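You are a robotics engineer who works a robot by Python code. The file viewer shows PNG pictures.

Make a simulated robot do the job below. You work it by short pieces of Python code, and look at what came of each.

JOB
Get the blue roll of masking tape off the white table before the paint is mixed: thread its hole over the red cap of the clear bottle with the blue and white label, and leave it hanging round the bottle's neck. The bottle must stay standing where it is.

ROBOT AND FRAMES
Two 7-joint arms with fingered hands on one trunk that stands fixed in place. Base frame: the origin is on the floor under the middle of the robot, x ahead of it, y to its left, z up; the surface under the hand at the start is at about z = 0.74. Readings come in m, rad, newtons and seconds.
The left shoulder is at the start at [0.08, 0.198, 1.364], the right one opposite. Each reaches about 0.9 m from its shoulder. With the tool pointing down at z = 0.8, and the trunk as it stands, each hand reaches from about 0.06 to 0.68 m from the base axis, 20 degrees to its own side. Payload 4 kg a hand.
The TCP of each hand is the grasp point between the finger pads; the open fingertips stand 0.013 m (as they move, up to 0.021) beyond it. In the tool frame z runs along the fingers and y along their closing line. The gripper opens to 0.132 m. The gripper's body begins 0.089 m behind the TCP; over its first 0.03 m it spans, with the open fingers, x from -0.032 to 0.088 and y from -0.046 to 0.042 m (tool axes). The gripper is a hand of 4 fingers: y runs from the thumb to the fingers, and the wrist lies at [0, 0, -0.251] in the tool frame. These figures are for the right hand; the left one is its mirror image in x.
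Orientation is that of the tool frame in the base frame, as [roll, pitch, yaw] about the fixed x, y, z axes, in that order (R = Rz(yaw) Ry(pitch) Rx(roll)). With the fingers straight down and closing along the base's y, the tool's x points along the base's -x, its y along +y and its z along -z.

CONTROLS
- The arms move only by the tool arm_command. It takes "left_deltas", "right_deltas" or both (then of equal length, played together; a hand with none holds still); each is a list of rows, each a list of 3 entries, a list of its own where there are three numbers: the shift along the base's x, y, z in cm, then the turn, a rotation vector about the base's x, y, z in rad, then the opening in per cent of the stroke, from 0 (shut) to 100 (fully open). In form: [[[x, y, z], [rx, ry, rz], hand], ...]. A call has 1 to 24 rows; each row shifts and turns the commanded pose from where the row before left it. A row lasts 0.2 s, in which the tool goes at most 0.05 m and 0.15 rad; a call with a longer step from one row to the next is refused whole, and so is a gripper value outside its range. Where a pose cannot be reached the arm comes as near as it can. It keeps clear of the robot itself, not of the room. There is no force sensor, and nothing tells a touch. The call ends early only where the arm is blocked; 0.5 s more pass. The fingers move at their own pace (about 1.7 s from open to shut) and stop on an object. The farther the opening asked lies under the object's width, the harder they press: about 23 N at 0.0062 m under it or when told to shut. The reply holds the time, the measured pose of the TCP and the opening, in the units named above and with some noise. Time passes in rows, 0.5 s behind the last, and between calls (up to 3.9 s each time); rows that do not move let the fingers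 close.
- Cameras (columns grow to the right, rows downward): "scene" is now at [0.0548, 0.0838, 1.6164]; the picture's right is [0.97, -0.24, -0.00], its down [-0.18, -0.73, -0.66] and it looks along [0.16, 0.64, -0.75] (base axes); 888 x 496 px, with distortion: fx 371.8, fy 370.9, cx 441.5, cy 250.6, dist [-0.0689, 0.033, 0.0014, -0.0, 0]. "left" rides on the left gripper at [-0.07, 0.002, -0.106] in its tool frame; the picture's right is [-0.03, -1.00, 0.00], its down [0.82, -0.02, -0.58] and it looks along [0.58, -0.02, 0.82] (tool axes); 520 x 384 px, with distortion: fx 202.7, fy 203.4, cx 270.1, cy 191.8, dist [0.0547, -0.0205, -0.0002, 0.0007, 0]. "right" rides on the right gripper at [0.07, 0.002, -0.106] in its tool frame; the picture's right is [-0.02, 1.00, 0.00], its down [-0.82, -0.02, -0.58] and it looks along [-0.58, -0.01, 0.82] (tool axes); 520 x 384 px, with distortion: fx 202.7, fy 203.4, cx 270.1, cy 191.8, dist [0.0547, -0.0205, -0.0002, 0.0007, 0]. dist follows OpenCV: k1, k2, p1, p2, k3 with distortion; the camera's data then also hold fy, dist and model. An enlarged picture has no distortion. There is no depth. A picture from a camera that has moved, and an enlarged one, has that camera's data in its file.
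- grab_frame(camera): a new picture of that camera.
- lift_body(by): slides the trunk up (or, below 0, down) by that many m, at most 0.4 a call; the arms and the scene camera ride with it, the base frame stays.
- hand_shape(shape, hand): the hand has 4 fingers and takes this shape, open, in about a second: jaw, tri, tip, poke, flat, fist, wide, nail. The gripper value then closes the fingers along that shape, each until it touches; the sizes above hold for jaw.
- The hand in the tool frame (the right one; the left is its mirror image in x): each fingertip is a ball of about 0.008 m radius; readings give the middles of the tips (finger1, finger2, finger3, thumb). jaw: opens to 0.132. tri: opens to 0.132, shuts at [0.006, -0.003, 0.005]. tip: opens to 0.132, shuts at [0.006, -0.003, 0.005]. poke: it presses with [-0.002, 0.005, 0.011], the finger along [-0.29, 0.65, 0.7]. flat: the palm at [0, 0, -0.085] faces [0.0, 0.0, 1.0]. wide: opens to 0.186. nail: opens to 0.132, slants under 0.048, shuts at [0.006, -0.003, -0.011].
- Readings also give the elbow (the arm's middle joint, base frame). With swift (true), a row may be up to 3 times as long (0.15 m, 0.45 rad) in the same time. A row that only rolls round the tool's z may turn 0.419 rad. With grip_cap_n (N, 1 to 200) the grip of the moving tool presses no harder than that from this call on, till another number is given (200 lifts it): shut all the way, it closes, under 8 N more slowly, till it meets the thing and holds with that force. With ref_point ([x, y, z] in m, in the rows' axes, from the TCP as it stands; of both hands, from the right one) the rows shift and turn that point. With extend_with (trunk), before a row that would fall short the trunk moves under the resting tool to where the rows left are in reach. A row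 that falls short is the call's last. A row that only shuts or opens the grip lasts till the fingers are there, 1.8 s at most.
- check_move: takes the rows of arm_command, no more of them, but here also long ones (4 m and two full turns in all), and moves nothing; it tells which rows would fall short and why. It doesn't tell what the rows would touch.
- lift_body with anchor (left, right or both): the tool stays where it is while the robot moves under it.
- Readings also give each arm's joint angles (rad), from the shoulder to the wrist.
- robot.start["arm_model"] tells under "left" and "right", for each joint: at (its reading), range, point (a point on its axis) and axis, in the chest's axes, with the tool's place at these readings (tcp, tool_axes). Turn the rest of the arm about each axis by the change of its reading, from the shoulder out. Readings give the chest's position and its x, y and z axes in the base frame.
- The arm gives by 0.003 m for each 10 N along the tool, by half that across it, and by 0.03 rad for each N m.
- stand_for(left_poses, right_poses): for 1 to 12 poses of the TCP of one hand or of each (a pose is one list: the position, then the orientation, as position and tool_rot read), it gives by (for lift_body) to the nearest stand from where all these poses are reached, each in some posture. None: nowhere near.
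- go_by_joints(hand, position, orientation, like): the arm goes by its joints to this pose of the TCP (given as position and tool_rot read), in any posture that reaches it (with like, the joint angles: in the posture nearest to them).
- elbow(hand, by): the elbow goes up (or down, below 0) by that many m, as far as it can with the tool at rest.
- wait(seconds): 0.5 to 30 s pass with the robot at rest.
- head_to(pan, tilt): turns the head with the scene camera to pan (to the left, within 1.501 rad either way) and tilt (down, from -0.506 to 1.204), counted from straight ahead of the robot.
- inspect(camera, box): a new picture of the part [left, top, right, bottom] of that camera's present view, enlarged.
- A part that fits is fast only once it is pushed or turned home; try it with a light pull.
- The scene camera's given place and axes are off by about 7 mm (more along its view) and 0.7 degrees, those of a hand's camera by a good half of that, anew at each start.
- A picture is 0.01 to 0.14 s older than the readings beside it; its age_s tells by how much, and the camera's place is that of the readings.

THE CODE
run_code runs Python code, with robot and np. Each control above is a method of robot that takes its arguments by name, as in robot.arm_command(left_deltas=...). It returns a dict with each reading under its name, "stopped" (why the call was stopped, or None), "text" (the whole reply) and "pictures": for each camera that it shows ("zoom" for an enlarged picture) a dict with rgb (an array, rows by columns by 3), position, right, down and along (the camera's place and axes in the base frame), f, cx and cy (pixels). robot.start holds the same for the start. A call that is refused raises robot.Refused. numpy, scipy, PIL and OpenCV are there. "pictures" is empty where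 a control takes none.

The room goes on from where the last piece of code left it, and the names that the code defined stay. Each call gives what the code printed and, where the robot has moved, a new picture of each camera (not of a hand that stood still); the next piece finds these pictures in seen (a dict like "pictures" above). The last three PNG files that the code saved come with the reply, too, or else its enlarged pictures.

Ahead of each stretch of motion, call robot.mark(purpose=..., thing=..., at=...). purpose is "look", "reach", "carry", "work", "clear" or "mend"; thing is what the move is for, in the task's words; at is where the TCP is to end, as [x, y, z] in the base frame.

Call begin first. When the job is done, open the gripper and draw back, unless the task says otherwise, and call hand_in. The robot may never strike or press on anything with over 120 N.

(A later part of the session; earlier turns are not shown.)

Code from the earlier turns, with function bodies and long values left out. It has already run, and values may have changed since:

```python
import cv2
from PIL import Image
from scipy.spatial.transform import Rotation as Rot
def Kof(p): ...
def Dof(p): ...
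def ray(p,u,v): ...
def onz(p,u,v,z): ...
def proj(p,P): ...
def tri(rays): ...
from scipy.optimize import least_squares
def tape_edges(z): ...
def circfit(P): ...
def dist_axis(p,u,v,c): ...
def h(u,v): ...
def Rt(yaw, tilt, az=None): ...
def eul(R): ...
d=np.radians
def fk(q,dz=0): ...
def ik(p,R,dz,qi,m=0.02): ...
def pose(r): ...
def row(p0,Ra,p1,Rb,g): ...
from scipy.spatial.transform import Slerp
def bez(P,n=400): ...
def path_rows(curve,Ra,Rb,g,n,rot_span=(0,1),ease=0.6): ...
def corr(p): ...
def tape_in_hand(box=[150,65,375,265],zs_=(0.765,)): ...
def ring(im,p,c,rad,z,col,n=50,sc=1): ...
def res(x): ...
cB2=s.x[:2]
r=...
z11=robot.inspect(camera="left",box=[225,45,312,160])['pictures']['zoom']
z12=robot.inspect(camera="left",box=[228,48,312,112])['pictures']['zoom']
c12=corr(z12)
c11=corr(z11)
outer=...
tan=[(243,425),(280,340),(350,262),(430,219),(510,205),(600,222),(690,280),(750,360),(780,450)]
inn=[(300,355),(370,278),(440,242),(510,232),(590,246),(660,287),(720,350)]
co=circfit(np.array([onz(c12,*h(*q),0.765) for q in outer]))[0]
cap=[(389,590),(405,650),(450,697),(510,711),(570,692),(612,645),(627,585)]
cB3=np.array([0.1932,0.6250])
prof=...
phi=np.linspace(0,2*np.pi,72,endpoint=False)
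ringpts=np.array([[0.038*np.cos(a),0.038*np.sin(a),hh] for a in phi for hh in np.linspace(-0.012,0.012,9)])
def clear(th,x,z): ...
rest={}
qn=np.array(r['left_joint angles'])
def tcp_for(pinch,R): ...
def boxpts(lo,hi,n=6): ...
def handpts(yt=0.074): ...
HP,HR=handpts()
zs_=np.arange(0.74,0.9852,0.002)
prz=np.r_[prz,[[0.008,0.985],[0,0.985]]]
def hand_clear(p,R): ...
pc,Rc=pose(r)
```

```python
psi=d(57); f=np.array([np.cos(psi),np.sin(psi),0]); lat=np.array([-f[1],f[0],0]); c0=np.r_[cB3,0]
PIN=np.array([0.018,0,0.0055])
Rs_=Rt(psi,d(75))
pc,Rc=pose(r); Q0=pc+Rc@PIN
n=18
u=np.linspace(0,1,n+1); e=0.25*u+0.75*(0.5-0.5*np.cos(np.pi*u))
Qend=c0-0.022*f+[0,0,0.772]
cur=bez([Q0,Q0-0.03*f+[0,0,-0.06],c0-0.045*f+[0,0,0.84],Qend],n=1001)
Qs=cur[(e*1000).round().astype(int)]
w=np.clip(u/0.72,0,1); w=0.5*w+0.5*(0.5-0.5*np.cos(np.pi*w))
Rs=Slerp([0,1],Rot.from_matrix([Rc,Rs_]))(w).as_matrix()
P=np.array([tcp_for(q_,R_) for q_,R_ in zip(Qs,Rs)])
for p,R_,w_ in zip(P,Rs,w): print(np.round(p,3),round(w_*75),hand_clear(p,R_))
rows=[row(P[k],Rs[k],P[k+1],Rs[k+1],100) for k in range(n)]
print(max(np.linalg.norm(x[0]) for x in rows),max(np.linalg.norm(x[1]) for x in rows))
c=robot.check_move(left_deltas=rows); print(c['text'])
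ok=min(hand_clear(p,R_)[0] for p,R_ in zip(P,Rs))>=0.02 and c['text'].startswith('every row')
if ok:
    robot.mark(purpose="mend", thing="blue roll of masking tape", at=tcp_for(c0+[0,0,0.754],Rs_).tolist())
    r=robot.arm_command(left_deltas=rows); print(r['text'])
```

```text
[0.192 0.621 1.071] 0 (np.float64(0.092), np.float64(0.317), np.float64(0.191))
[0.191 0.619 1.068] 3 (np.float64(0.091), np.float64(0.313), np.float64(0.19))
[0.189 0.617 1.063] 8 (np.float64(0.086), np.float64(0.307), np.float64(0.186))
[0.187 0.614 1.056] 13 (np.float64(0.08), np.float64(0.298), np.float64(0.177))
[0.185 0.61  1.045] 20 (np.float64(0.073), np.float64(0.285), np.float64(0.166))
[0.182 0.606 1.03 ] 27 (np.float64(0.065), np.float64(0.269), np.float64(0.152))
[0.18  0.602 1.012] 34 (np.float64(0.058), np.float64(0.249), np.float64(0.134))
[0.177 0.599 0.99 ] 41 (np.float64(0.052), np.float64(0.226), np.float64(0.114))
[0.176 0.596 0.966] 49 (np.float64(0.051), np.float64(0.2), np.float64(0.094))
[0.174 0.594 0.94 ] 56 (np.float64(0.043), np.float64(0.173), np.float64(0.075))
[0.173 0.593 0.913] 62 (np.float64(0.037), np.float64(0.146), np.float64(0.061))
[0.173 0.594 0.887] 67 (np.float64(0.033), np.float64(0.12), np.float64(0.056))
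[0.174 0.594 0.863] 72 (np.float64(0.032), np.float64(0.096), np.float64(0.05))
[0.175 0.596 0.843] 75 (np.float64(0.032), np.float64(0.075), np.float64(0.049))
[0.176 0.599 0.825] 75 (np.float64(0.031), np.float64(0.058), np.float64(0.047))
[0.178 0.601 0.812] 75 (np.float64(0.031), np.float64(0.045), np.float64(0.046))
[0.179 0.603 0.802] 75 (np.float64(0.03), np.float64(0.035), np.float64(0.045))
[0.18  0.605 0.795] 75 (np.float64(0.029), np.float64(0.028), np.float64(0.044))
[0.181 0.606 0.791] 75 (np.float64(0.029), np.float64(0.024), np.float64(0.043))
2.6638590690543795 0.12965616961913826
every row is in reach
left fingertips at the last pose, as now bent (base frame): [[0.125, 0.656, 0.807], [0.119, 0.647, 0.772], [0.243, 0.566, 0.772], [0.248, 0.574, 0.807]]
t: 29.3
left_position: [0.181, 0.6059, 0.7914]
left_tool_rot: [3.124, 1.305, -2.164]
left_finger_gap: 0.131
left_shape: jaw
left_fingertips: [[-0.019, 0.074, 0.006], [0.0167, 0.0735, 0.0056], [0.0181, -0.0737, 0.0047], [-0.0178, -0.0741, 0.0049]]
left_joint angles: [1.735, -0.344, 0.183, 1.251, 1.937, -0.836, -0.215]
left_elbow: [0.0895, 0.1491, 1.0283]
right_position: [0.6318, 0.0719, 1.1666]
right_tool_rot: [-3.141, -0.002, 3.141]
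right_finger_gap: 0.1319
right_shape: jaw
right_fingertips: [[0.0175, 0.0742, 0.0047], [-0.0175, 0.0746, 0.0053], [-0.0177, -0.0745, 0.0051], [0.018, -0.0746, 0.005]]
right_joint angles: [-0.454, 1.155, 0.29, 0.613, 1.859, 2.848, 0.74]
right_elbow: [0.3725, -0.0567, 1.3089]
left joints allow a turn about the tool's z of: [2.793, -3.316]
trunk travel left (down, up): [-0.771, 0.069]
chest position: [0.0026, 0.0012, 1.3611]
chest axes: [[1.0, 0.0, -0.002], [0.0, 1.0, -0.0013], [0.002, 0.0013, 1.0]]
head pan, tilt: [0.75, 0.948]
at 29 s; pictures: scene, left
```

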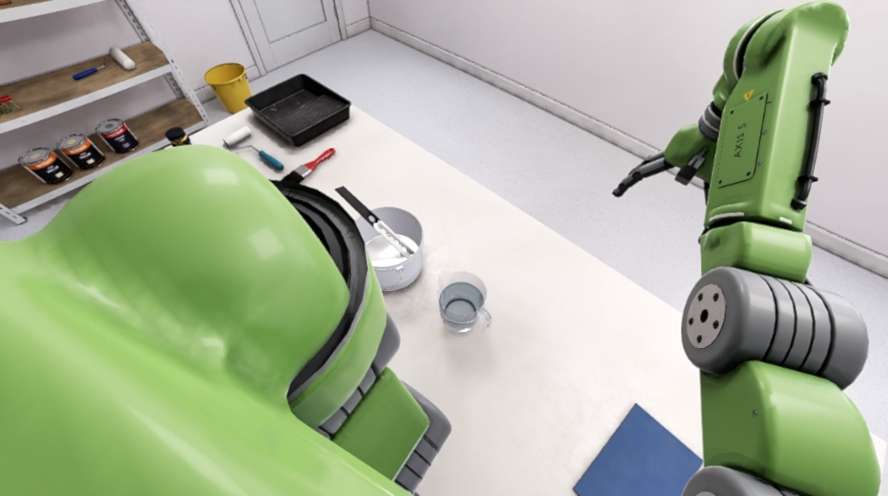

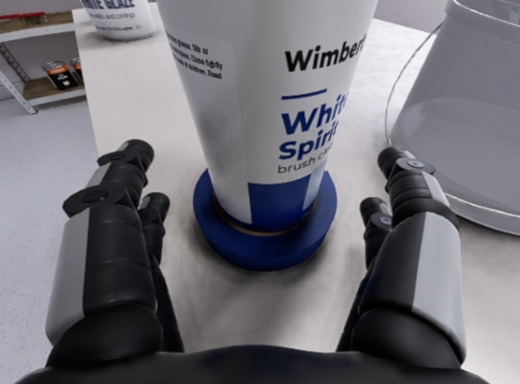

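```python
z13=robot.inspect(camera="left",box=[170,140,360,285])['pictures']['zoom']
def bright(a,g=0.6): return (255*(a/255.)**g).astype(np.uint8)
im=cv2.resize(bright(z13['rgb']),None,fx=2,fy=2,interpolation=cv2.INTER_CUBIC)
c13=corr(z13)
ring(im,c13,cB3,0.0558,0.765,(0,255,0),sc=2,n=70);ring(im,c13,cB3,0.0558,0.7405,(255,0,0),sc=2,n=70);ring(im,c13,cB3,0.0411,0.765,(255,255,0),sc=2,n=70)
Image.fromarray(im).save('z13.png')
pc,Rc=pose(r); print(z13['position'],pc+Rc@np.array([-0.07,0.002,-0.106]))
```

```text
[0.1331 0.5362 0.8859] [0.13398163 0.53640251 0.88679062]
at 29 s; pictures: z13.png
```

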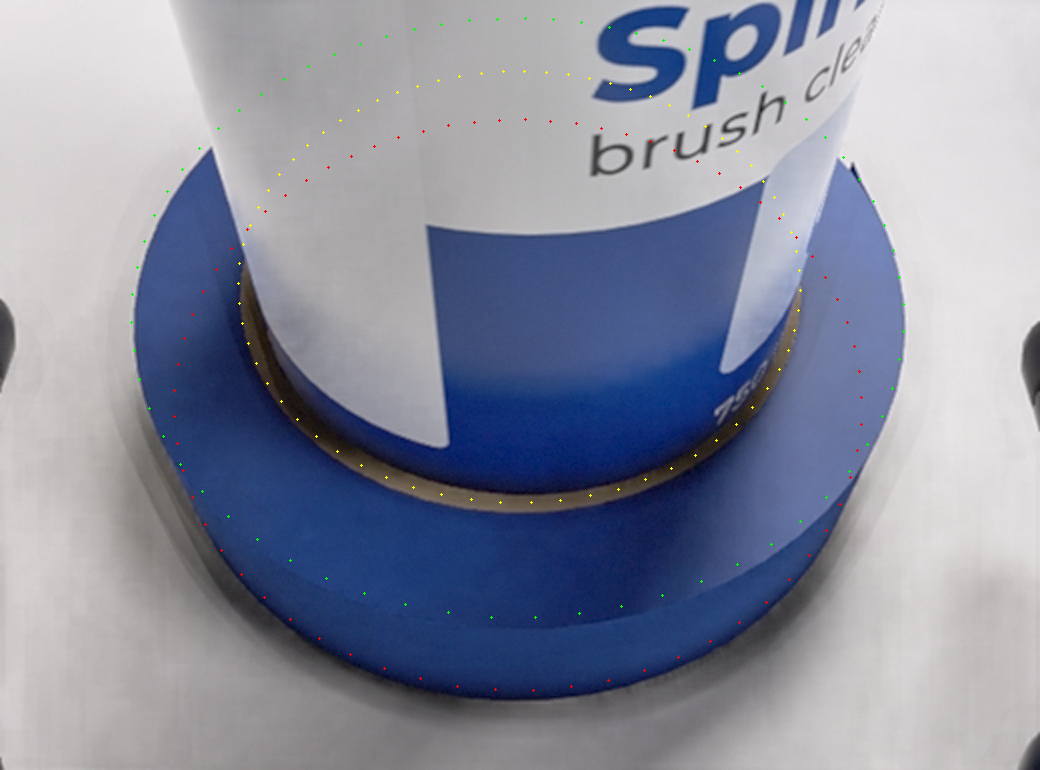

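```python
tanp=[(242,290),(247,345),(280,410),(340,463),(420,499),(525,513),(630,497),(710,457),(770,398),(798,330)]
outp=[(213,150),(170,200),(143,265),(135,325),(140,380),(300,571),(420,615),(530,628),(650,609),(750,567),(830,505),(902,370),(905,310),(890,235),(860,185)]
botp=[(230,560),(300,632),(400,682),(530,699),(650,677),(740,632),(810,560)]
def res(x):
    c=x[:2];zt=x[2]
    return [np.linalg.norm(onz(c13,*h(*q),zt)[:2]-c)-0.0411 for q in tanp]+[np.linalg.norm(onz(c13,*h(*q),zt)[:2]-c)-0.0558 for q in outp]+[np.linalg.norm(onz(c13,*h(*q),zt-0.0242)[:2]-c)-0.0558 for q in botp]
s=least_squares(res,[*cB3,0.765]);print(s.x,np.round(s.fun,4))
dv=np.r_[s.x[:2]-cB3,0];print('along',dv@f,'lat',dv@lat)
pc,Rc=pose(r); tips=np.array(r['left_fingertips'])@Rc.T+pc
print(tips, Rot.from_matrix(Rs_@Rc.T).as_rotvec())
print('lower tips mid rel',((tips[1]+tips[2])/2-np.r_[s.x[:2],s.x[2]])@np.array([f,lat,[0,0,1]]).T)
```

```text
[0.19314182 0.6240756  0.76385626] [-0.0001  0.0002  0.0004  0.0003  0.0002  0.      0.0001 -0.      0.0001
 -0.0001 -0.0006  0.0002  0.0001  0.      0.0002 -0.0003 -0.0003  0.
 -0.0002 -0.0002 -0.0001  0.0001  0.0001  0.0005  0.0001 -0.0004  0.
  0.0002  0.0001  0.      0.     -0.0005]
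along -0.0008069572325784207 lat -0.00045467072188603853
[[0.12488825 0.65521631 0.80849892]
 [0.11985535 0.64684451 0.77415532]
 [0.24260686 0.56560747 0.77236065]
 [0.24831884 0.57337051 0.80694559]] [ 0.00080164 -0.0060311   0.00026089]
lower tips mid rel [-0.02145698  0.00026757  0.00940172]
at 29 s; pictures: none, as the robot has not moved
```

```python
cR=np.array([0.19314,0.62408,0.0]); FB=np.array([f,lat,[0,0,1.]])
dv=0.0208*f-0.0003*lat+np.array([0,0,-0.0192])
fr=np.diff([0,0.25,0.62,0.9,1.0])
rv=np.array([0.0008,-0.006,0.0003])
rows=[[(dv*100*k).tolist(),(rv*k*0.5).tolist(),100] for k in fr]
robot.mark(purpose="mend", thing="blue roll of masking tape", at=(pc+dv).tolist())
r=robot.arm_command(left_deltas=rows); print(r['left_position'],r['left_tool_rot'],r['left_joint angles'])
def tips_rel():
    pc,Rc=pose(r); tips=np.array(r['left_fingertips'])@Rc.T+pc
    print('tips (along, lat, z)\n',np.round((tips-cR)@FB.T,4), 'gap',r['left_finger_gap'])
tips_rel()
def overlay(name,box,c=None,zt=0.764,R=None,g=0.6):
    z=robot.inspect(camera="left",box=box)['pictures']['zoom']
    im=cv2.resize(bright(z['rgb'],g),None,fx=2,fy=2,interpolation=cv2.INTER_CUBIC); cz=corr(z)
    if c is not None:
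        ring(im,cz,c,0.0558,zt,(0,255,0),sc=2,n=70);ring(im,cz,c,0.0558,zt-0.0242,(255,0,0),sc=2,n=70);ring(im,cz,c,0.0411,zt,(255,255,0),sc=2,n=70)
    Image.fromarray(im).save(name); return cz
cz=overlay('z14.png',[130,110,400,300],cR); pc,Rc=pose(r); print(cz['position']-0.0043*cz['right']+0.0022*cz['down'],pc+Rc@np.array([-0.07,0.002,-0.106]))
```

```text
[0.192, 0.6227, 0.7725] [3.131, 1.312, -2.159] [1.674, -0.223, 0.115, 1.129, 2.059, -0.798, -0.353]
tips (along, lat, z)
 [[ 9.000e-03  7.410e-02  7.895e-01]
 [-5.000e-04  7.370e-02  7.551e-01]
 [-2.000e-03 -7.340e-02  7.536e-01]
 [ 7.400e-03 -7.400e-02  7.883e-01]] gap 0.131
[0.1428 0.5536 0.8663] [0.14434484 0.55282911 0.86730003]
at 31 s; pictures: scene, left, z14.png
```

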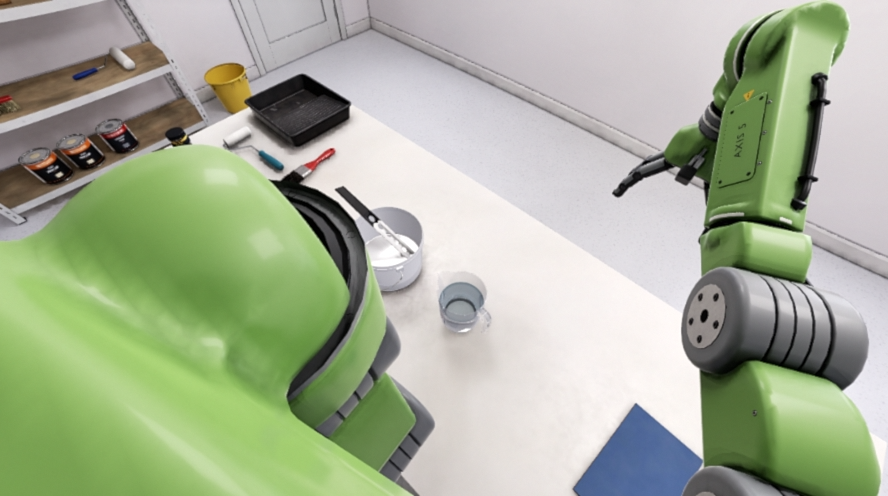

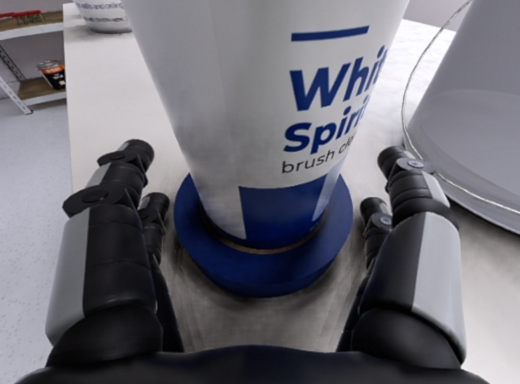

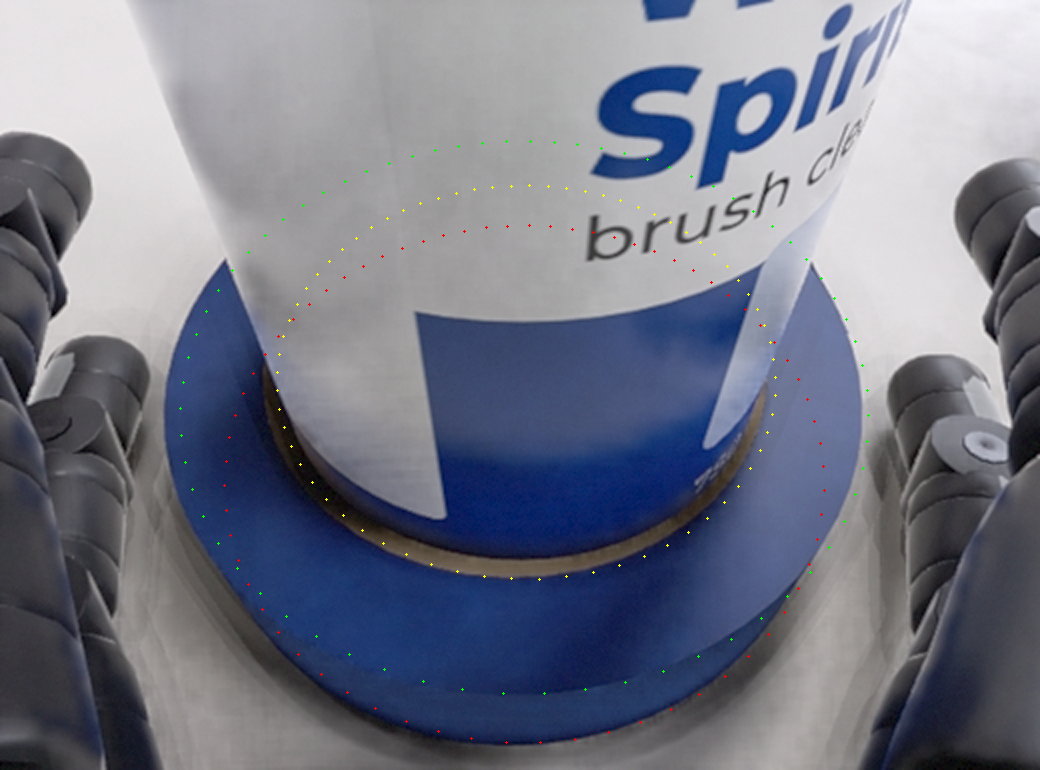

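```python
r=robot.arm_command(left_deltas=[[[0,0,0],[0,0,0],79.5]],grip_cap_n=7); print(r['t'],r['left_position'],r['left_tool_rot'],r['left_fingertips'])
tips_rel()
cz=overlay('z15.png',[130,110,400,300],cR)
```

```text
32.5 [0.1922, 0.623, 0.7725] [3.131, 1.312, -2.159] [[-0.018, 0.0592, 0.0052], [0.0178, 0.0616, 0.0039], [0.0179, -0.0615, 0.0052], [-0.0178, -0.0602, 0.0048]]
tips (along, lat, z)
 [[ 0.0083  0.0593  0.7887]
 [-0.0021  0.0619  0.7545]
 [-0.0011 -0.0612  0.7537]
 [ 0.0077 -0.0601  0.7883]] gap 0.101
at 33 s; pictures: scene, left, z15.png
```

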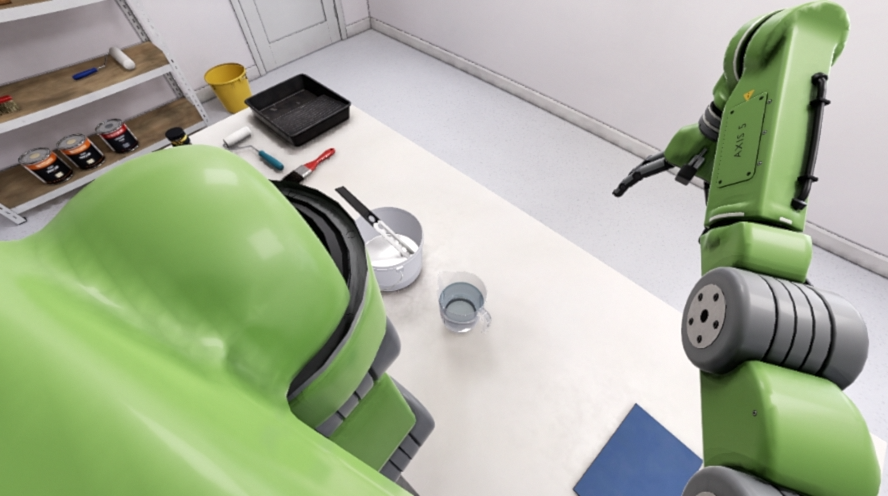

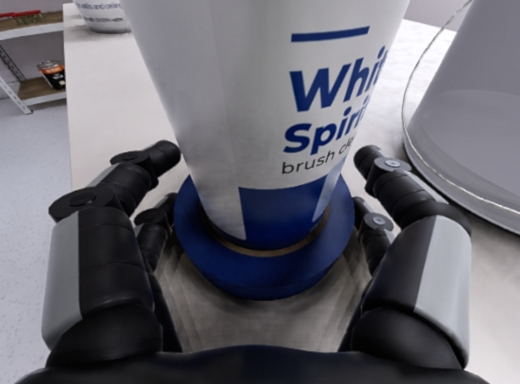

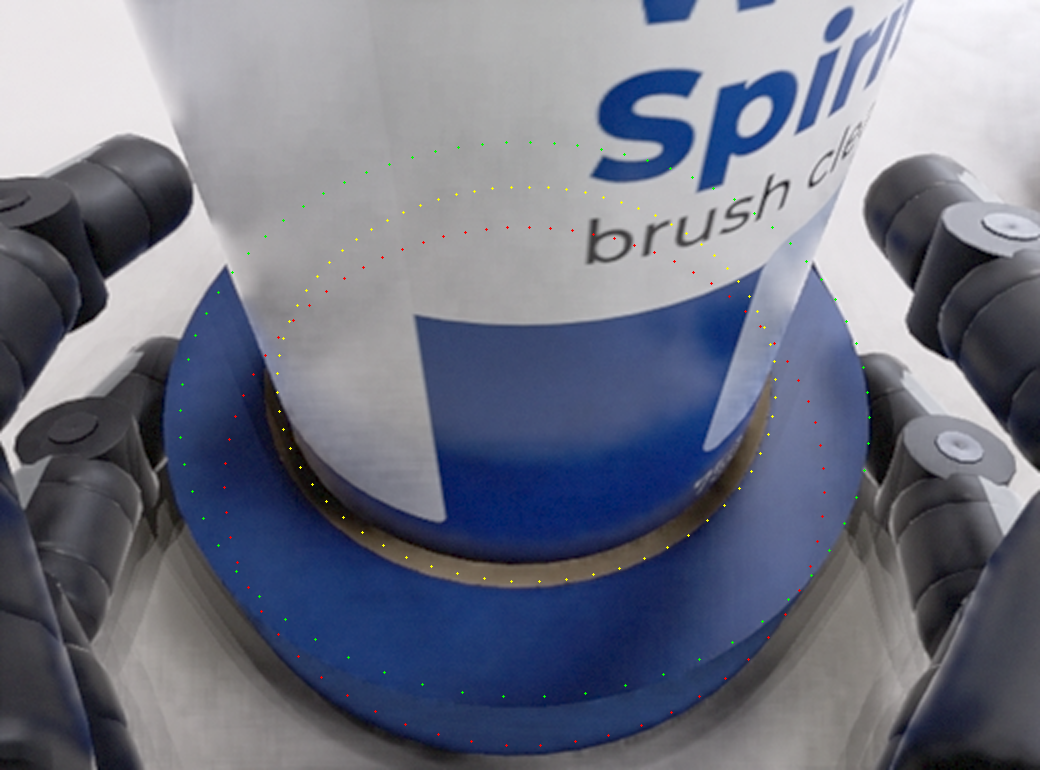

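```python
pc,Rc=pose(r); p_grasp=pc.copy(); R_grasp=Rc.copy()
up=[0.3,0.6,0.9,1.1,1.1,1.0,0.7,0.3]
robot.mark(purpose="mend", thing="blue roll of masking tape", at=(pc+[0,0,0.18]).tolist())
r=robot.arm_command(left_deltas=[[[0,0,z],[0,0,0],79.5] for z in up]); print(r['t'],r['left_position'],r['left_tool_rot'],r['left_fingertips'])
tips_rel(); pc,Rc=pose(r)
z=robot.inspect(camera="left",box=[110,20,420,310])['pictures']['zoom']; cz=corr(z)
im=cv2.resize(bright(z['rgb']),None,fx=2,fy=2,interpolation=cv2.INTER_CUBIC)
zt=0.764+pc[2]-p_grasp[2]
ring(im,cz,cR,0.0558,zt,(0,255,0),sc=2,n=70);ring(im,cz,cR,0.0411,zt,(255,255,0),sc=2,n=70);ring(im,cz,cR,0.0377,0.879,(255,0,255),sc=2,n=120)
Image.fromarray(im).save('z16.png')
```

```text
34.6 [0.1927, 0.6245, 0.8315] [3.132, 1.31, -2.159] [[-0.018, 0.0606, 0.005], [0.0176, 0.06, 0.0048], [0.0179, -0.0615, 0.0052], [-0.0184, -0.0606, 0.0048]]
tips (along, lat, z)
 [[ 9.800e-03  6.110e-02  8.478e-01]
 [ 4.000e-04  6.060e-02  8.134e-01]
 [ 3.000e-04 -6.090e-02  8.127e-01]
 [ 9.300e-03 -6.010e-02  8.479e-01]] gap 0.1047
at 35 s; pictures: scene, left, z16.png
```

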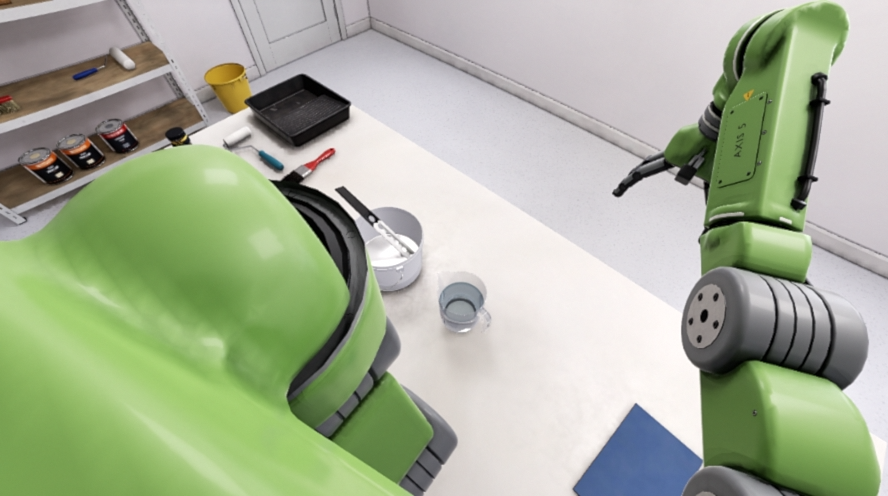

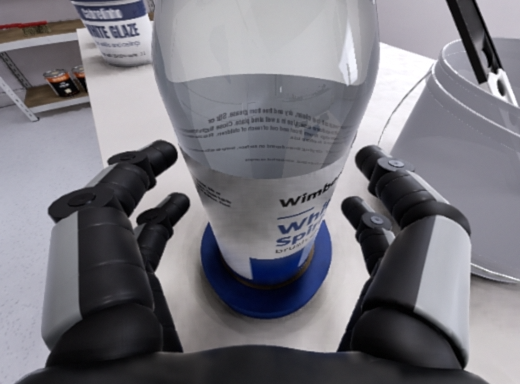

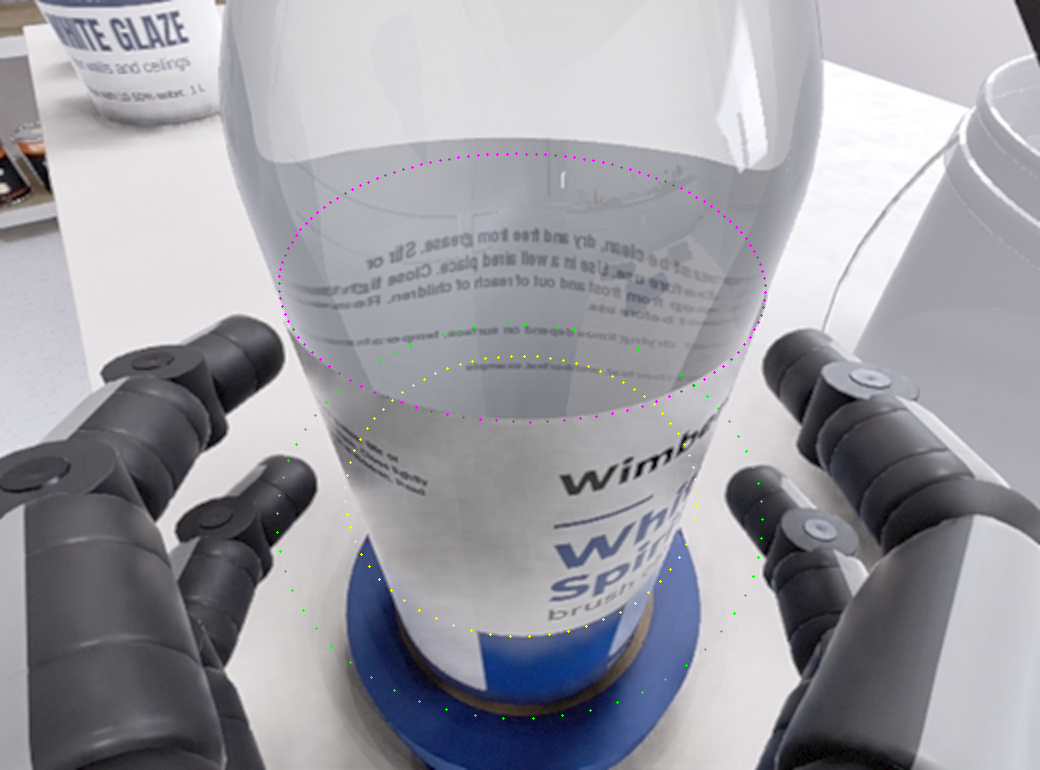

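```python
dn=[-0.4,-1.0,-1.6,-1.6,-1.05,-0.45]
robot.mark(purpose="mend", thing="blue roll of masking tape", at=p_grasp.tolist())
r=robot.arm_command(left_deltas=[[[0,0,z],[0,0,0],93] for z in dn]); print(r['t'],r['left_position'],r['left_tool_rot'],r['left_fingertips'])
tips_rel()
cz=overlay('z17.png',[130,110,400,300],cR)
```

```text
36.3 [0.1916, 0.6232, 0.7708] [3.132, 1.31, -2.159] [[-0.0179, 0.0686, 0.0058], [0.0179, 0.0693, 0.0054], [0.018, -0.0697, 0.0049], [-0.0185, -0.0698, 0.0055]]
tips (along, lat, z)
 [[ 0.0088  0.0693  0.7868]
 [-0.0008  0.0702  0.7523]
 [-0.0017 -0.0688  0.752 ]
 [ 0.0083 -0.0691  0.7871]] gap 0.1225
at 36 s; pictures: scene, left, z17.png
```

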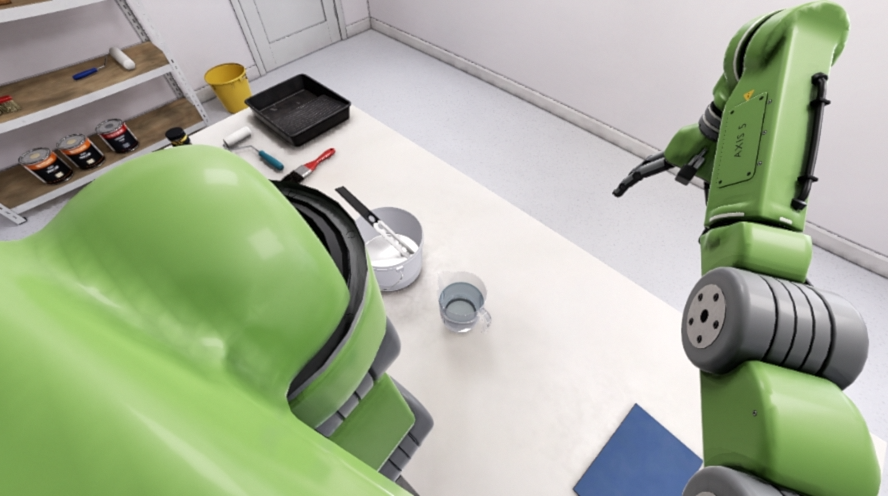

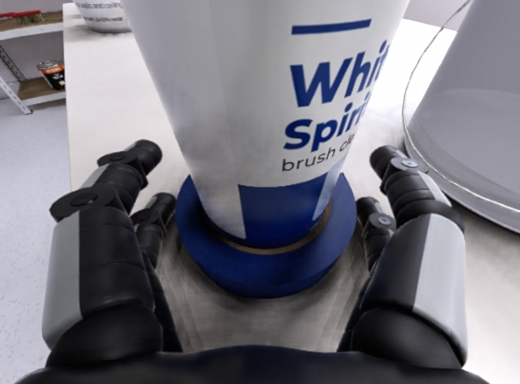

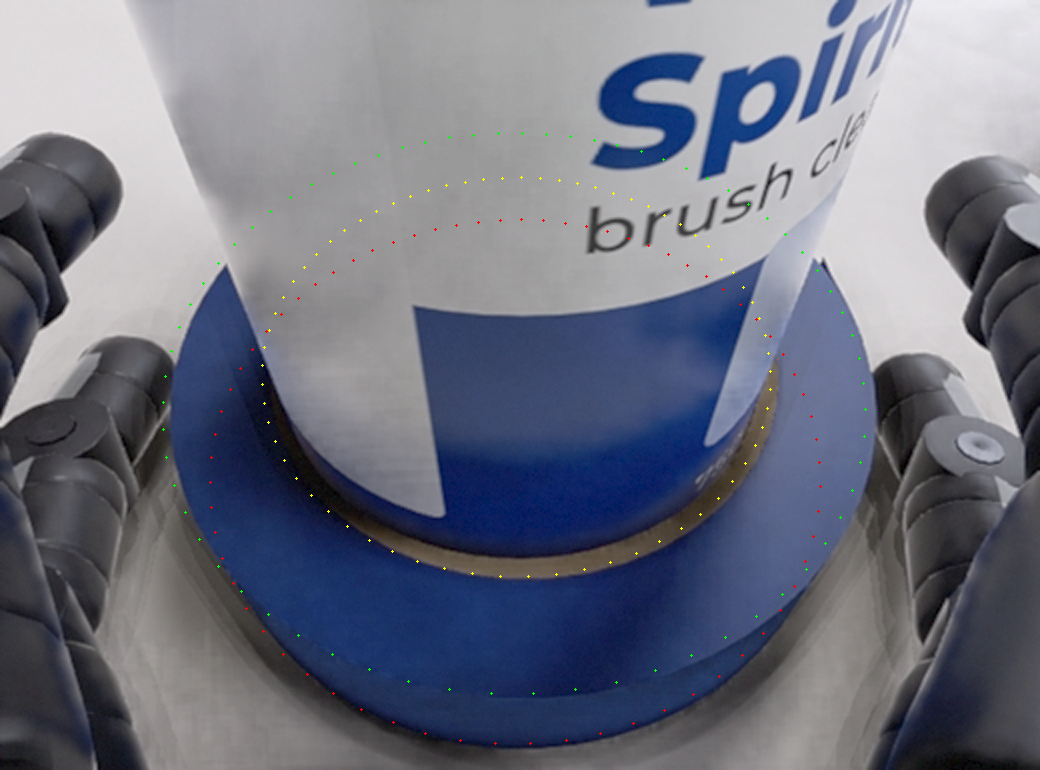

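```python
r=robot.arm_command(left_deltas=[[[0,0,0],[0,0,0],72],[[0,0,0],[0,0,0],72]],grip_cap_n=7.5); print(r['t'],r['left_position'],r['left_tool_rot'],r['left_fingertips'])
tips_rel()
cz=overlay('z18.png',[130,110,400,300],cR)
```

```text
38.4 [0.1919, 0.6237, 0.7707] [3.132, 1.31, -2.159] [[-0.0171, 0.0549, 0.0061], [0.018, 0.06, 0.004], [0.0181, -0.0604, 0.0042], [-0.0187, -0.0552, 0.0049]]
tips (along, lat, z)
 [[ 0.0095  0.0557  0.7858]
 [-0.0016  0.0609  0.7524]
 [-0.0018 -0.0595  0.752 ]
 [ 0.0084 -0.0544  0.7874]] gap 0.0982
at 38 s; pictures: scene, left, z18.png
```

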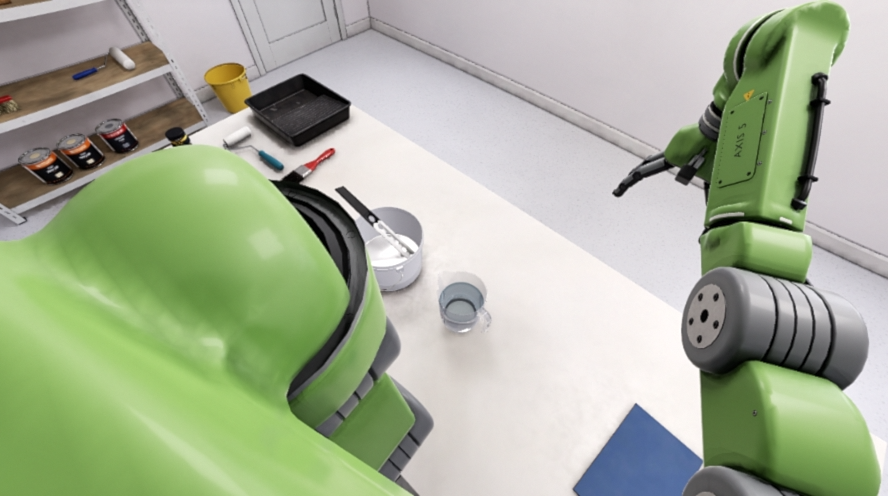

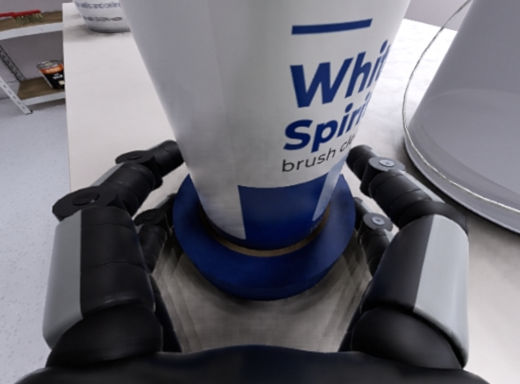

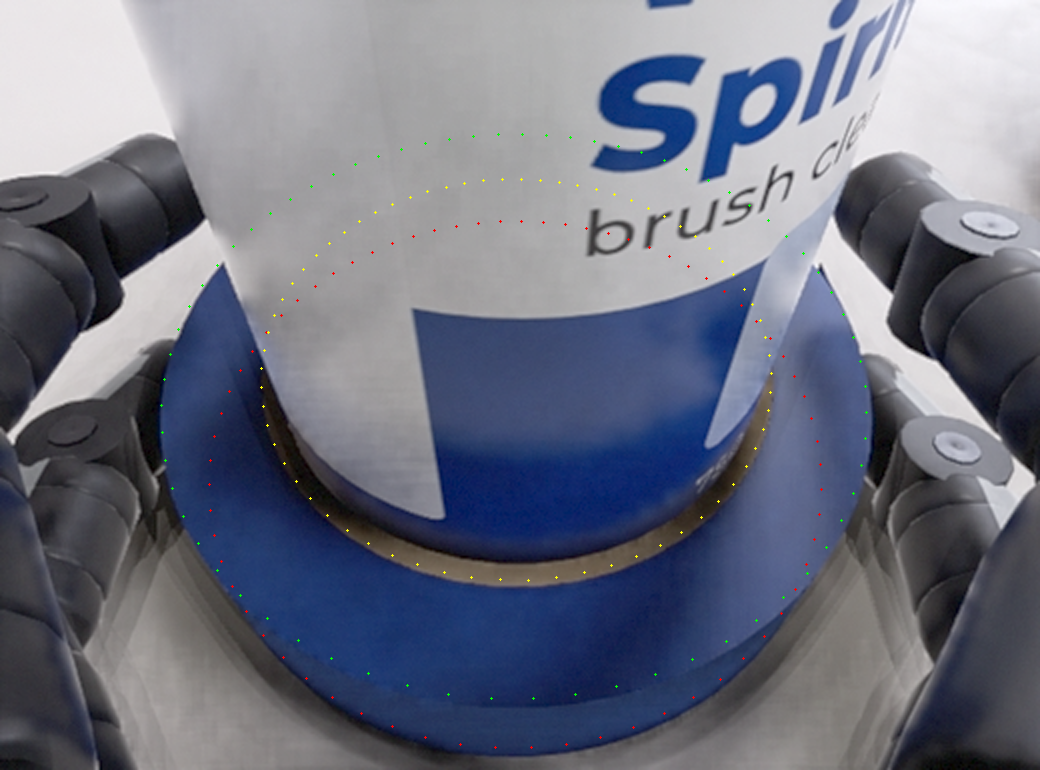

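```python
pc,Rc=pose(r); p_grasp=pc.copy(); R_grasp=Rc.copy()
up=[0.2,0.5,0.8,1.0,1.0,0.8,0.5,0.2]
robot.mark(purpose="mend", thing="blue roll of masking tape", at=(pc+[0,0,0.18]).tolist())
r=robot.arm_command(left_deltas=[[[0,0,z],[0,0,0],72] for z in up]); print(r['t'],r['left_position'],r['left_tool_rot'],r['left_fingertips'])
tips_rel(); pc,Rc=pose(r)
def view_lift(name):
    z=robot.inspect(camera="left",box=[110,20,420,310])['pictures']['zoom']; cz=corr(z)
    im=cv2.resize(bright(z['rgb']),None,fx=2,fy=2,interpolation=cv2.INTER_CUBIC)
    zt=0.764+pc[2]-p_grasp[2]
    ring(im,cz,cR,0.0558,zt,(0,255,0),sc=2,n=70);ring(im,cz,cR,0.0411,zt,(255,255,0),sc=2,n=70);ring(im,cz,cR,0.0377,0.879,(255,0,255),sc=2,n=120)
    ring(im,cz,cR,0.0165,0.985,(0,255,255),sc=2,n=60)
    Image.fromarray(im).save(name); return cz
cz=view_lift('z19.png')
```

```text
40.5 [0.1919, 0.6229, 0.8193] [3.131, 1.312, -2.158] [[-0.0171, 0.0549, 0.0061], [0.0184, 0.0592, 0.0054], [0.0184, -0.0587, 0.0045], [-0.0187, -0.0552, 0.0049]]
tips (along, lat, z)
 [[ 0.0087  0.0552  0.8344]
 [-0.0011  0.0596  0.8003]
 [-0.0021 -0.0583  0.8002]
 [ 0.0078 -0.0549  0.836 ]] gap 0.0982
at 41 s; pictures: scene, left, z19.png
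```

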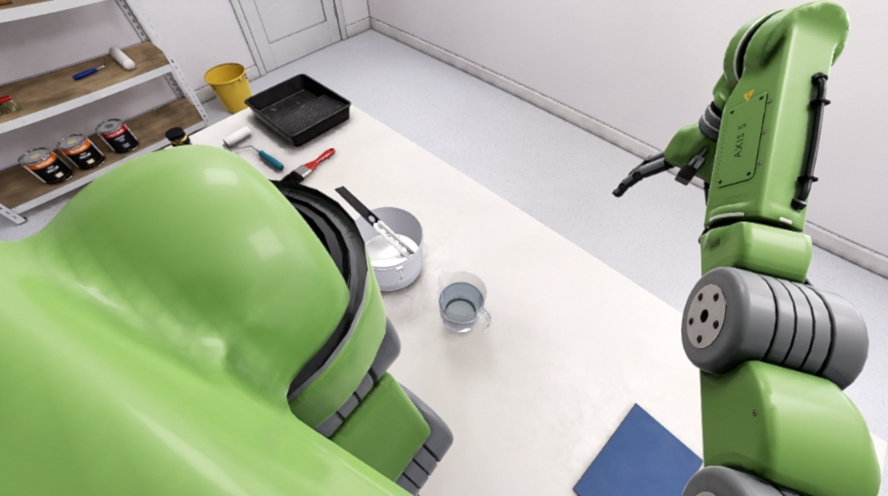

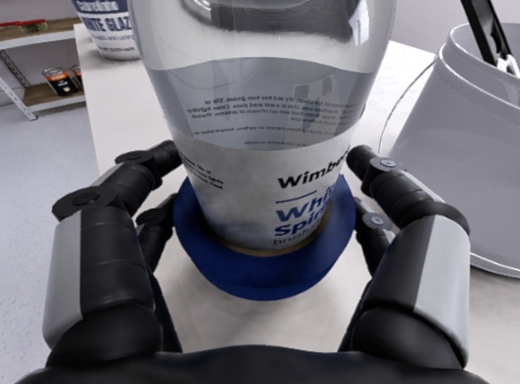

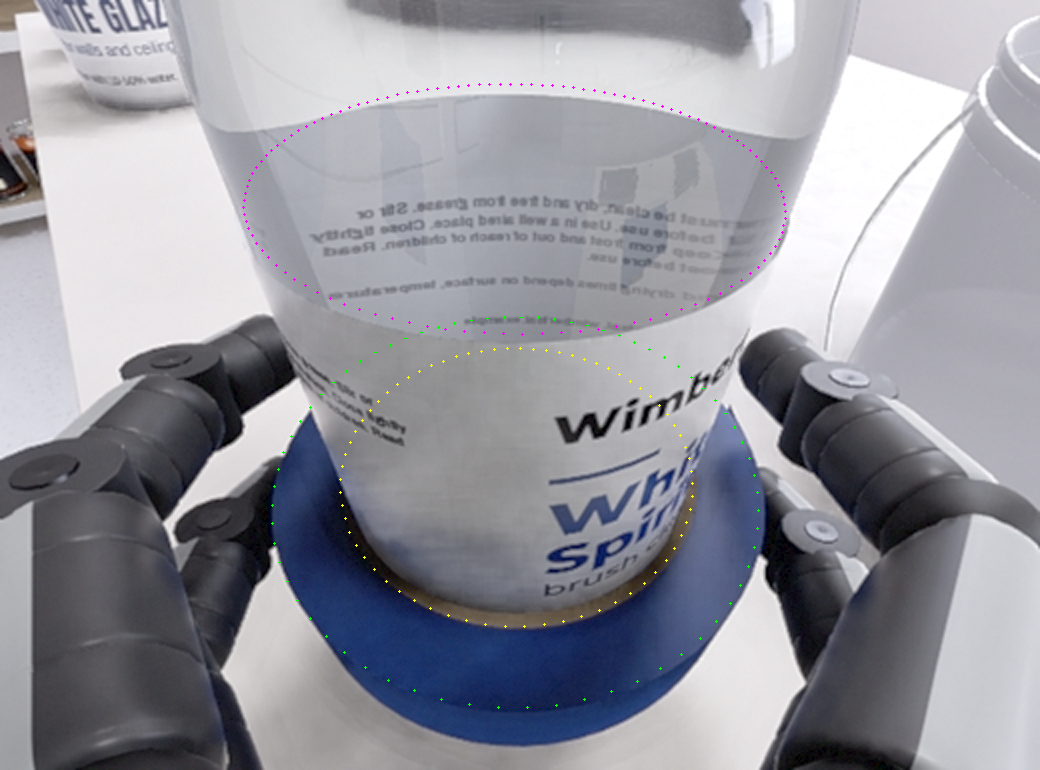

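```python
up=[0.3,0.7,1.1,1.3,1.4,1.4,1.4,1.4,1.3,1.0,0.7,0.3]; print(sum(up))
rows=[[[0,0,z],[0,0,0],72] for z in up]
c=robot.check_move(left_deltas=rows); print(c['text'])
if c['text'].startswith('every row'):
    r=robot.arm_command(left_deltas=rows); print(r['t'],r['left_position'],r['left_tool_rot'],r['left_fingertips'],r['left_joint angles'])
    tips_rel(); pc,Rc=pose(r)
    cz=view_lift('z20.png')
```

```text
12.299999999999999
every row is in reach
left fingertips at the last pose, as now bent (base frame): [[0.152, 0.663, 0.96], [0.143, 0.656, 0.925], [0.242, 0.592, 0.925], [0.243, 0.601, 0.96]]
43.7 [0.1907, 0.6236, 0.943] [3.132, 1.313, -2.161] [[-0.0171, 0.0549, 0.0061], [0.0184, 0.0592, 0.0054], [0.0184, -0.0587, 0.0045], [-0.0187, -0.0552, 0.0049]] [1.676, -0.618, 0.497, 1.67, 1.417, -0.831, 0.487]
tips (along, lat, z)
 [[ 8.800e-03  5.660e-02  9.581e-01]
 [-9.000e-04  6.100e-02  9.240e-01]
 [-2.400e-03 -5.690e-02  9.239e-01]
 [ 7.500e-03 -5.350e-02  9.597e-01]] gap 0.098
at 44 s; pictures: scene, left, z20.png
```

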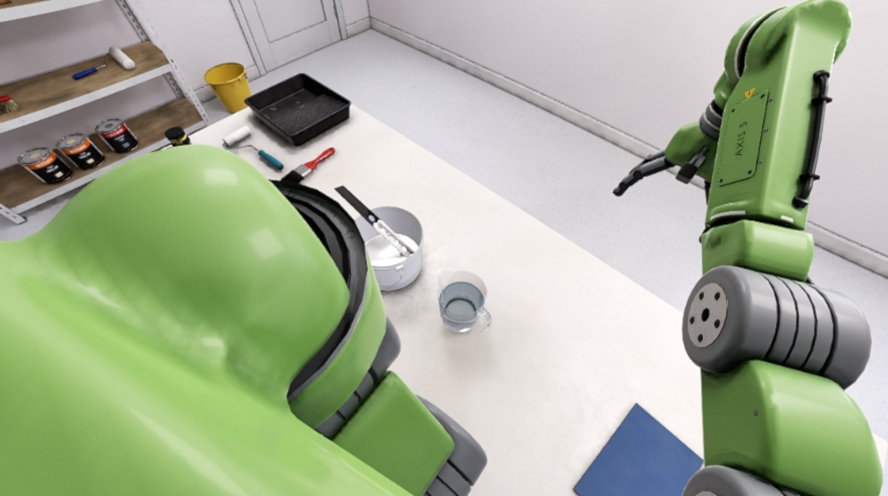

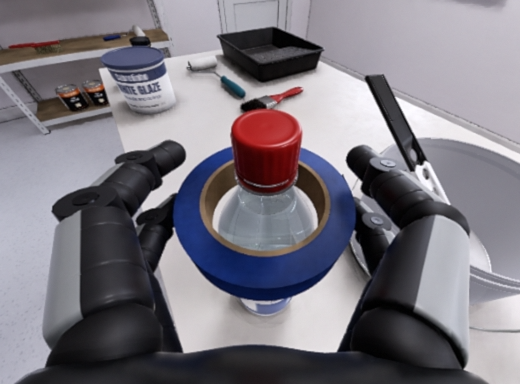

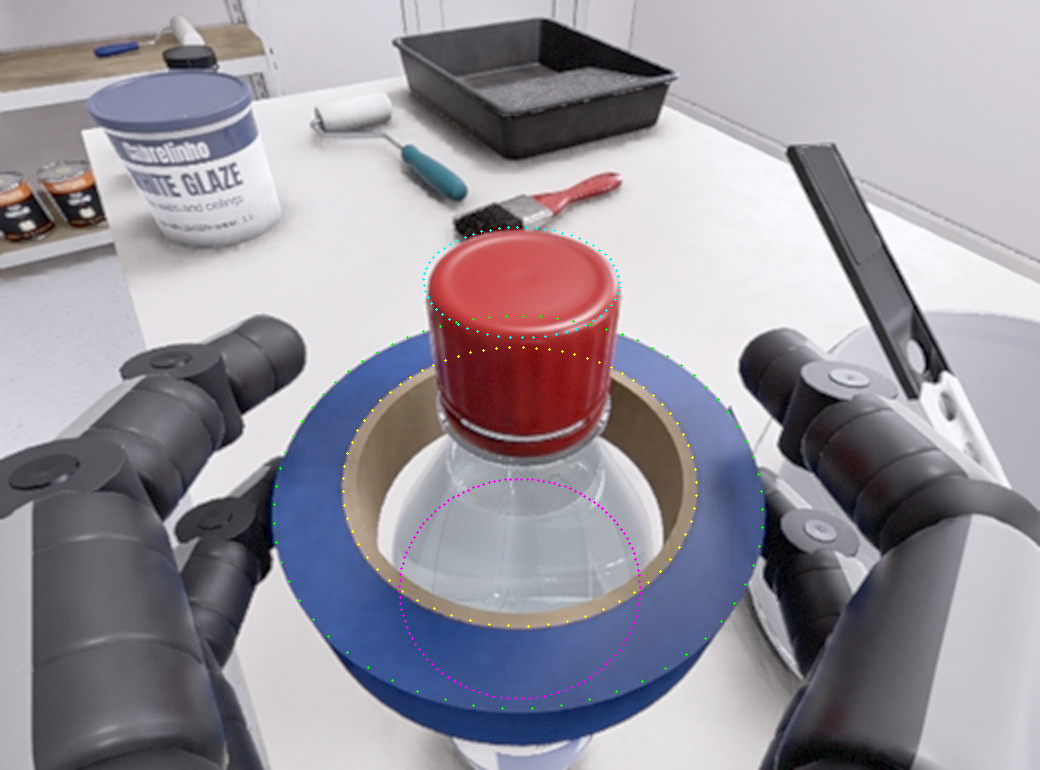

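```python
def fit_ring(cz,tan_pts,out_pts,x0):
    # x: centre(3), tilt about lat (far side down +), tilt about f
    def Rr(x): return Rot.from_rotvec(lat*x[3]+f*x[4]).as_matrix()
    def rad(q,x):
        n=Rr(x)[:,2]; c=x[:3]+0.0121*n; o,dv=ray(cz,*q); P=o+dv*((c-o)@n)/(dv@n); return np.linalg.norm(P-c)
    s=least_squares(lambda x:[rad(q,x)-0.0411 for q in tan_pts]+[rad(q,x)-0.0558 for q in out_pts],x0,loss='soft_l1',f_scale=0.0004)
    return s.x,np.std(s.fun)
tanp=[h(*q) for q in [(344,490),(352,435),(385,390),(425,367),(620,369),(665,402),(690,450),(697,495),(680,550),(630,602),(570,625),(520,629),(450,617),(390,580),(355,535)]]
outp=[h(*q) for q in [(274,510),(285,450),(325,390),(375,353),(420,333),(625,336),(680,365),(725,410),(755,465),(764,520),(748,595),(295,600)]]
xr,sd=fit_ring(cz,tanp,outp,np.r_[cR[:2],0.924,0,0]); print(xr,np.degrees(xr[3:]),sd,(xr[:3]-cR)@FB.T)
capp=[h(*q) for q in [(428,285),(440,255),(475,236),(525,230),(575,238),(608,260),(620,290)]]
s=least_squares(lambda x:[np.linalg.norm(onz(cz,*q,0.9835)[:2]-x)-0.0163 for q in capp],cR[:2]);print('cap',s.x,(np.r_[s.x,0]-cR)@FB.T,np.round(s.fun,4))
for q in [(447,437),(420,480),(400,520),(390,560),(600,440),(625,475),(645,515),(652,550)]:
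    a=dist_axis(cz,*h(*q),cR[:2]); print(q,np.round(a,4))
# earlier side view (z16) rebuilt from its pose
def camfrom(p,rpy,like):
    R=Rot.from_euler('xyz',rpy).as_matrix(); pc_,Rc_=pose(r); q=dict(like)
    for k in ('right','down','along'): q[k]=R@Rc_.T@like[k]
    q['position']=np.array(p)+R@Rc_.T@(like['position']-pc_); return q
c16=camfrom([0.1927,0.6245,0.8315],[3.132,1.31,-2.159],cz)
for a,b in zip([(226,0),(218,70),(225,130),(255,225),(285,320)],[(818,0),(824,80),(817,145),(790,235),(765,310)]):
    print(np.round((np.array(dist_axis(c16,*h(*a),cR[:2]))+np.array(dist_axis(c16,*h(*b),cR[:2])))/2,4))
for th,x,z in [(0,0,0.924),(4,0.002,0.926),(10,0.005,0.927),(16,0.008,0.927),(22,0.0105,0.9255),(26,0.0113,0.923),(28,0.011,0.9205),(29,0.0103,0.916)]:
    cl,Q=clear(d(th),x,z); print(th,'near',round(cl[Q[:,0]<0].min(),4),'far',round(cl[Q[:,0]>0].min(),4), hand_clear(tcp_for(cR+x*f+[0,0,z],Rt(psi,d(75-th))),Rt(psi,d(75-th))))
```

```text
[ 0.19302483  0.62343544  0.92452678 -0.00578321  0.01377922] [-0.33135347  0.78949088] 0.0005128192896549349 [-6.03293821e-04 -2.54462928e-04  9.24526782e-01]
cap [0.1946257  0.62571738] [ 0.00218239 -0.00035424  0.        ] [ 0.0003  0.0003  0.0001 -0.0002  0.0002  0.      0.0005]
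(447, 437) [0.0164 0.9474]
(420, 480) [0.0239 0.9367]
(400, 520) [0.0306 0.9268]
(390, 560) [0.0357 0.915 ]
(600, 440) [0.0177 0.9473]
(625, 475) [0.0246 0.9394]
(645, 515) [0.0314 0.9301]
(652, 550) [0.0355 0.9197]
[0.0315 0.9131]
[0.0345 0.9075]
[0.0361 0.902 ]
[0.0368 0.8917]
[0.0375 0.8797]
0 near 0.0033 far 0.0033 (np.float64(0.032), np.float64(0.176), np.float64(0.063))
4 near 0.004 far 0.0041 (np.float64(0.032), np.float64(0.178), np.float64(0.064))
10 near 0.0046 far 0.0046 (np.float64(0.033), np.float64(0.179), np.float64(0.064))
16 near 0.0043 far 0.0048 (np.float64(0.033), np.float64(0.179), np.float64(0.064))
22 near 0.0032 far 0.0043 (np.float64(0.029), np.float64(0.177), np.float64(0.062))
26 near 0.0023 far 0.0029 (np.float64(0.026), np.float64(0.175), np.float64(0.06))
28 near 0.0016 far 0.0015 (np.float64(0.024), np.float64(0.172), np.float64(0.058))
29 near 0.0001 far 0.0001 (np.float64(0.023), np.float64(0.168), np.float64(0.055))
at 44 s; pictures: none, as the robot has not moved
```

```python
pc,Rc=pose(r)
ring_t=np.array([0.0184,0.0002,0.006])   # ring centre in the tool frame (between the pinching tips)
C0=pc+Rc@ring_t; print((C0-cR)@FB.T)
steps=[(0,0,0),(2,0.0015,0.001),(6,0.004,0.002),(11,0.007,0.0025),(16.5,0.0095,0.002),(21.5,0.0118,0.0008),(25.5,0.0126,-0.0015),(28,0.0125,-0.004)]
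def ring_pose(th,x,z,C=C0,Rb=Rc):
    R=Rot.from_rotvec(lat*d(th)).as_matrix()@Rb
    return C+x*f+[0,0,z]-R@ring_t,R
W=[ring_pose(*s_) for s_ in steps]
print('tool z end',W[-1][1][:,2])
rows=[row(*W[k],*W[k+1],72) for k in range(len(W)-1)]
c=robot.check_move(left_deltas=rows); print(c['text'])
if c['text'].startswith('every row'):
    robot.mark(purpose="carry", thing="blue roll of masking tape", at=W[-1][0].tolist())
    r=robot.arm_command(left_deltas=rows); print(r['t'],r['left_position'],r['left_tool_rot'],r['left_fingertips'],r['left_joint angles'])
    tips_rel(); pc,Rc=pose(r)
    z=robot.inspect(camera="left",box=[150,110,380,320])['pictures']['zoom']; cz=corr(z)
    Image.fromarray(cv2.resize(bright(z['rgb'],0.7),None,fx=2,fy=2,interpolation=cv2.INTER_CUBIC)).save('z21.png')
```

```text
[-6.19408003e-04  2.02665884e-03  9.23678901e-01]
tool z end [ 0.40331465  0.61337227 -0.6790521 ]
every row is in reach
left fingertips at the last pose, as now bent (base frame): [[0.167, 0.686, 0.947], [0.15, 0.667, 0.921], [0.249, 0.602, 0.922], [0.259, 0.625, 0.948]]
45.5 [0.2024, 0.6425, 0.9381] [-3.136, 0.825, -2.146] [[-0.0171, 0.0549, 0.0061], [0.0184, 0.0592, 0.0054], [0.0184, -0.0587, 0.0045], [-0.0187, -0.0552, 0.0049]] [1.504, -0.602, 0.874, 1.553, 0.784, -1.304, 1.375]
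tips (along, lat, z)
 [[ 0.0368  0.0571  0.9463]
 [ 0.0122  0.0614  0.9207]
 [ 0.0111 -0.0565  0.9218]
 [ 0.0366 -0.0529  0.9487]] gap 0.0979
at 46 s; pictures: scene, left, z21.png
```

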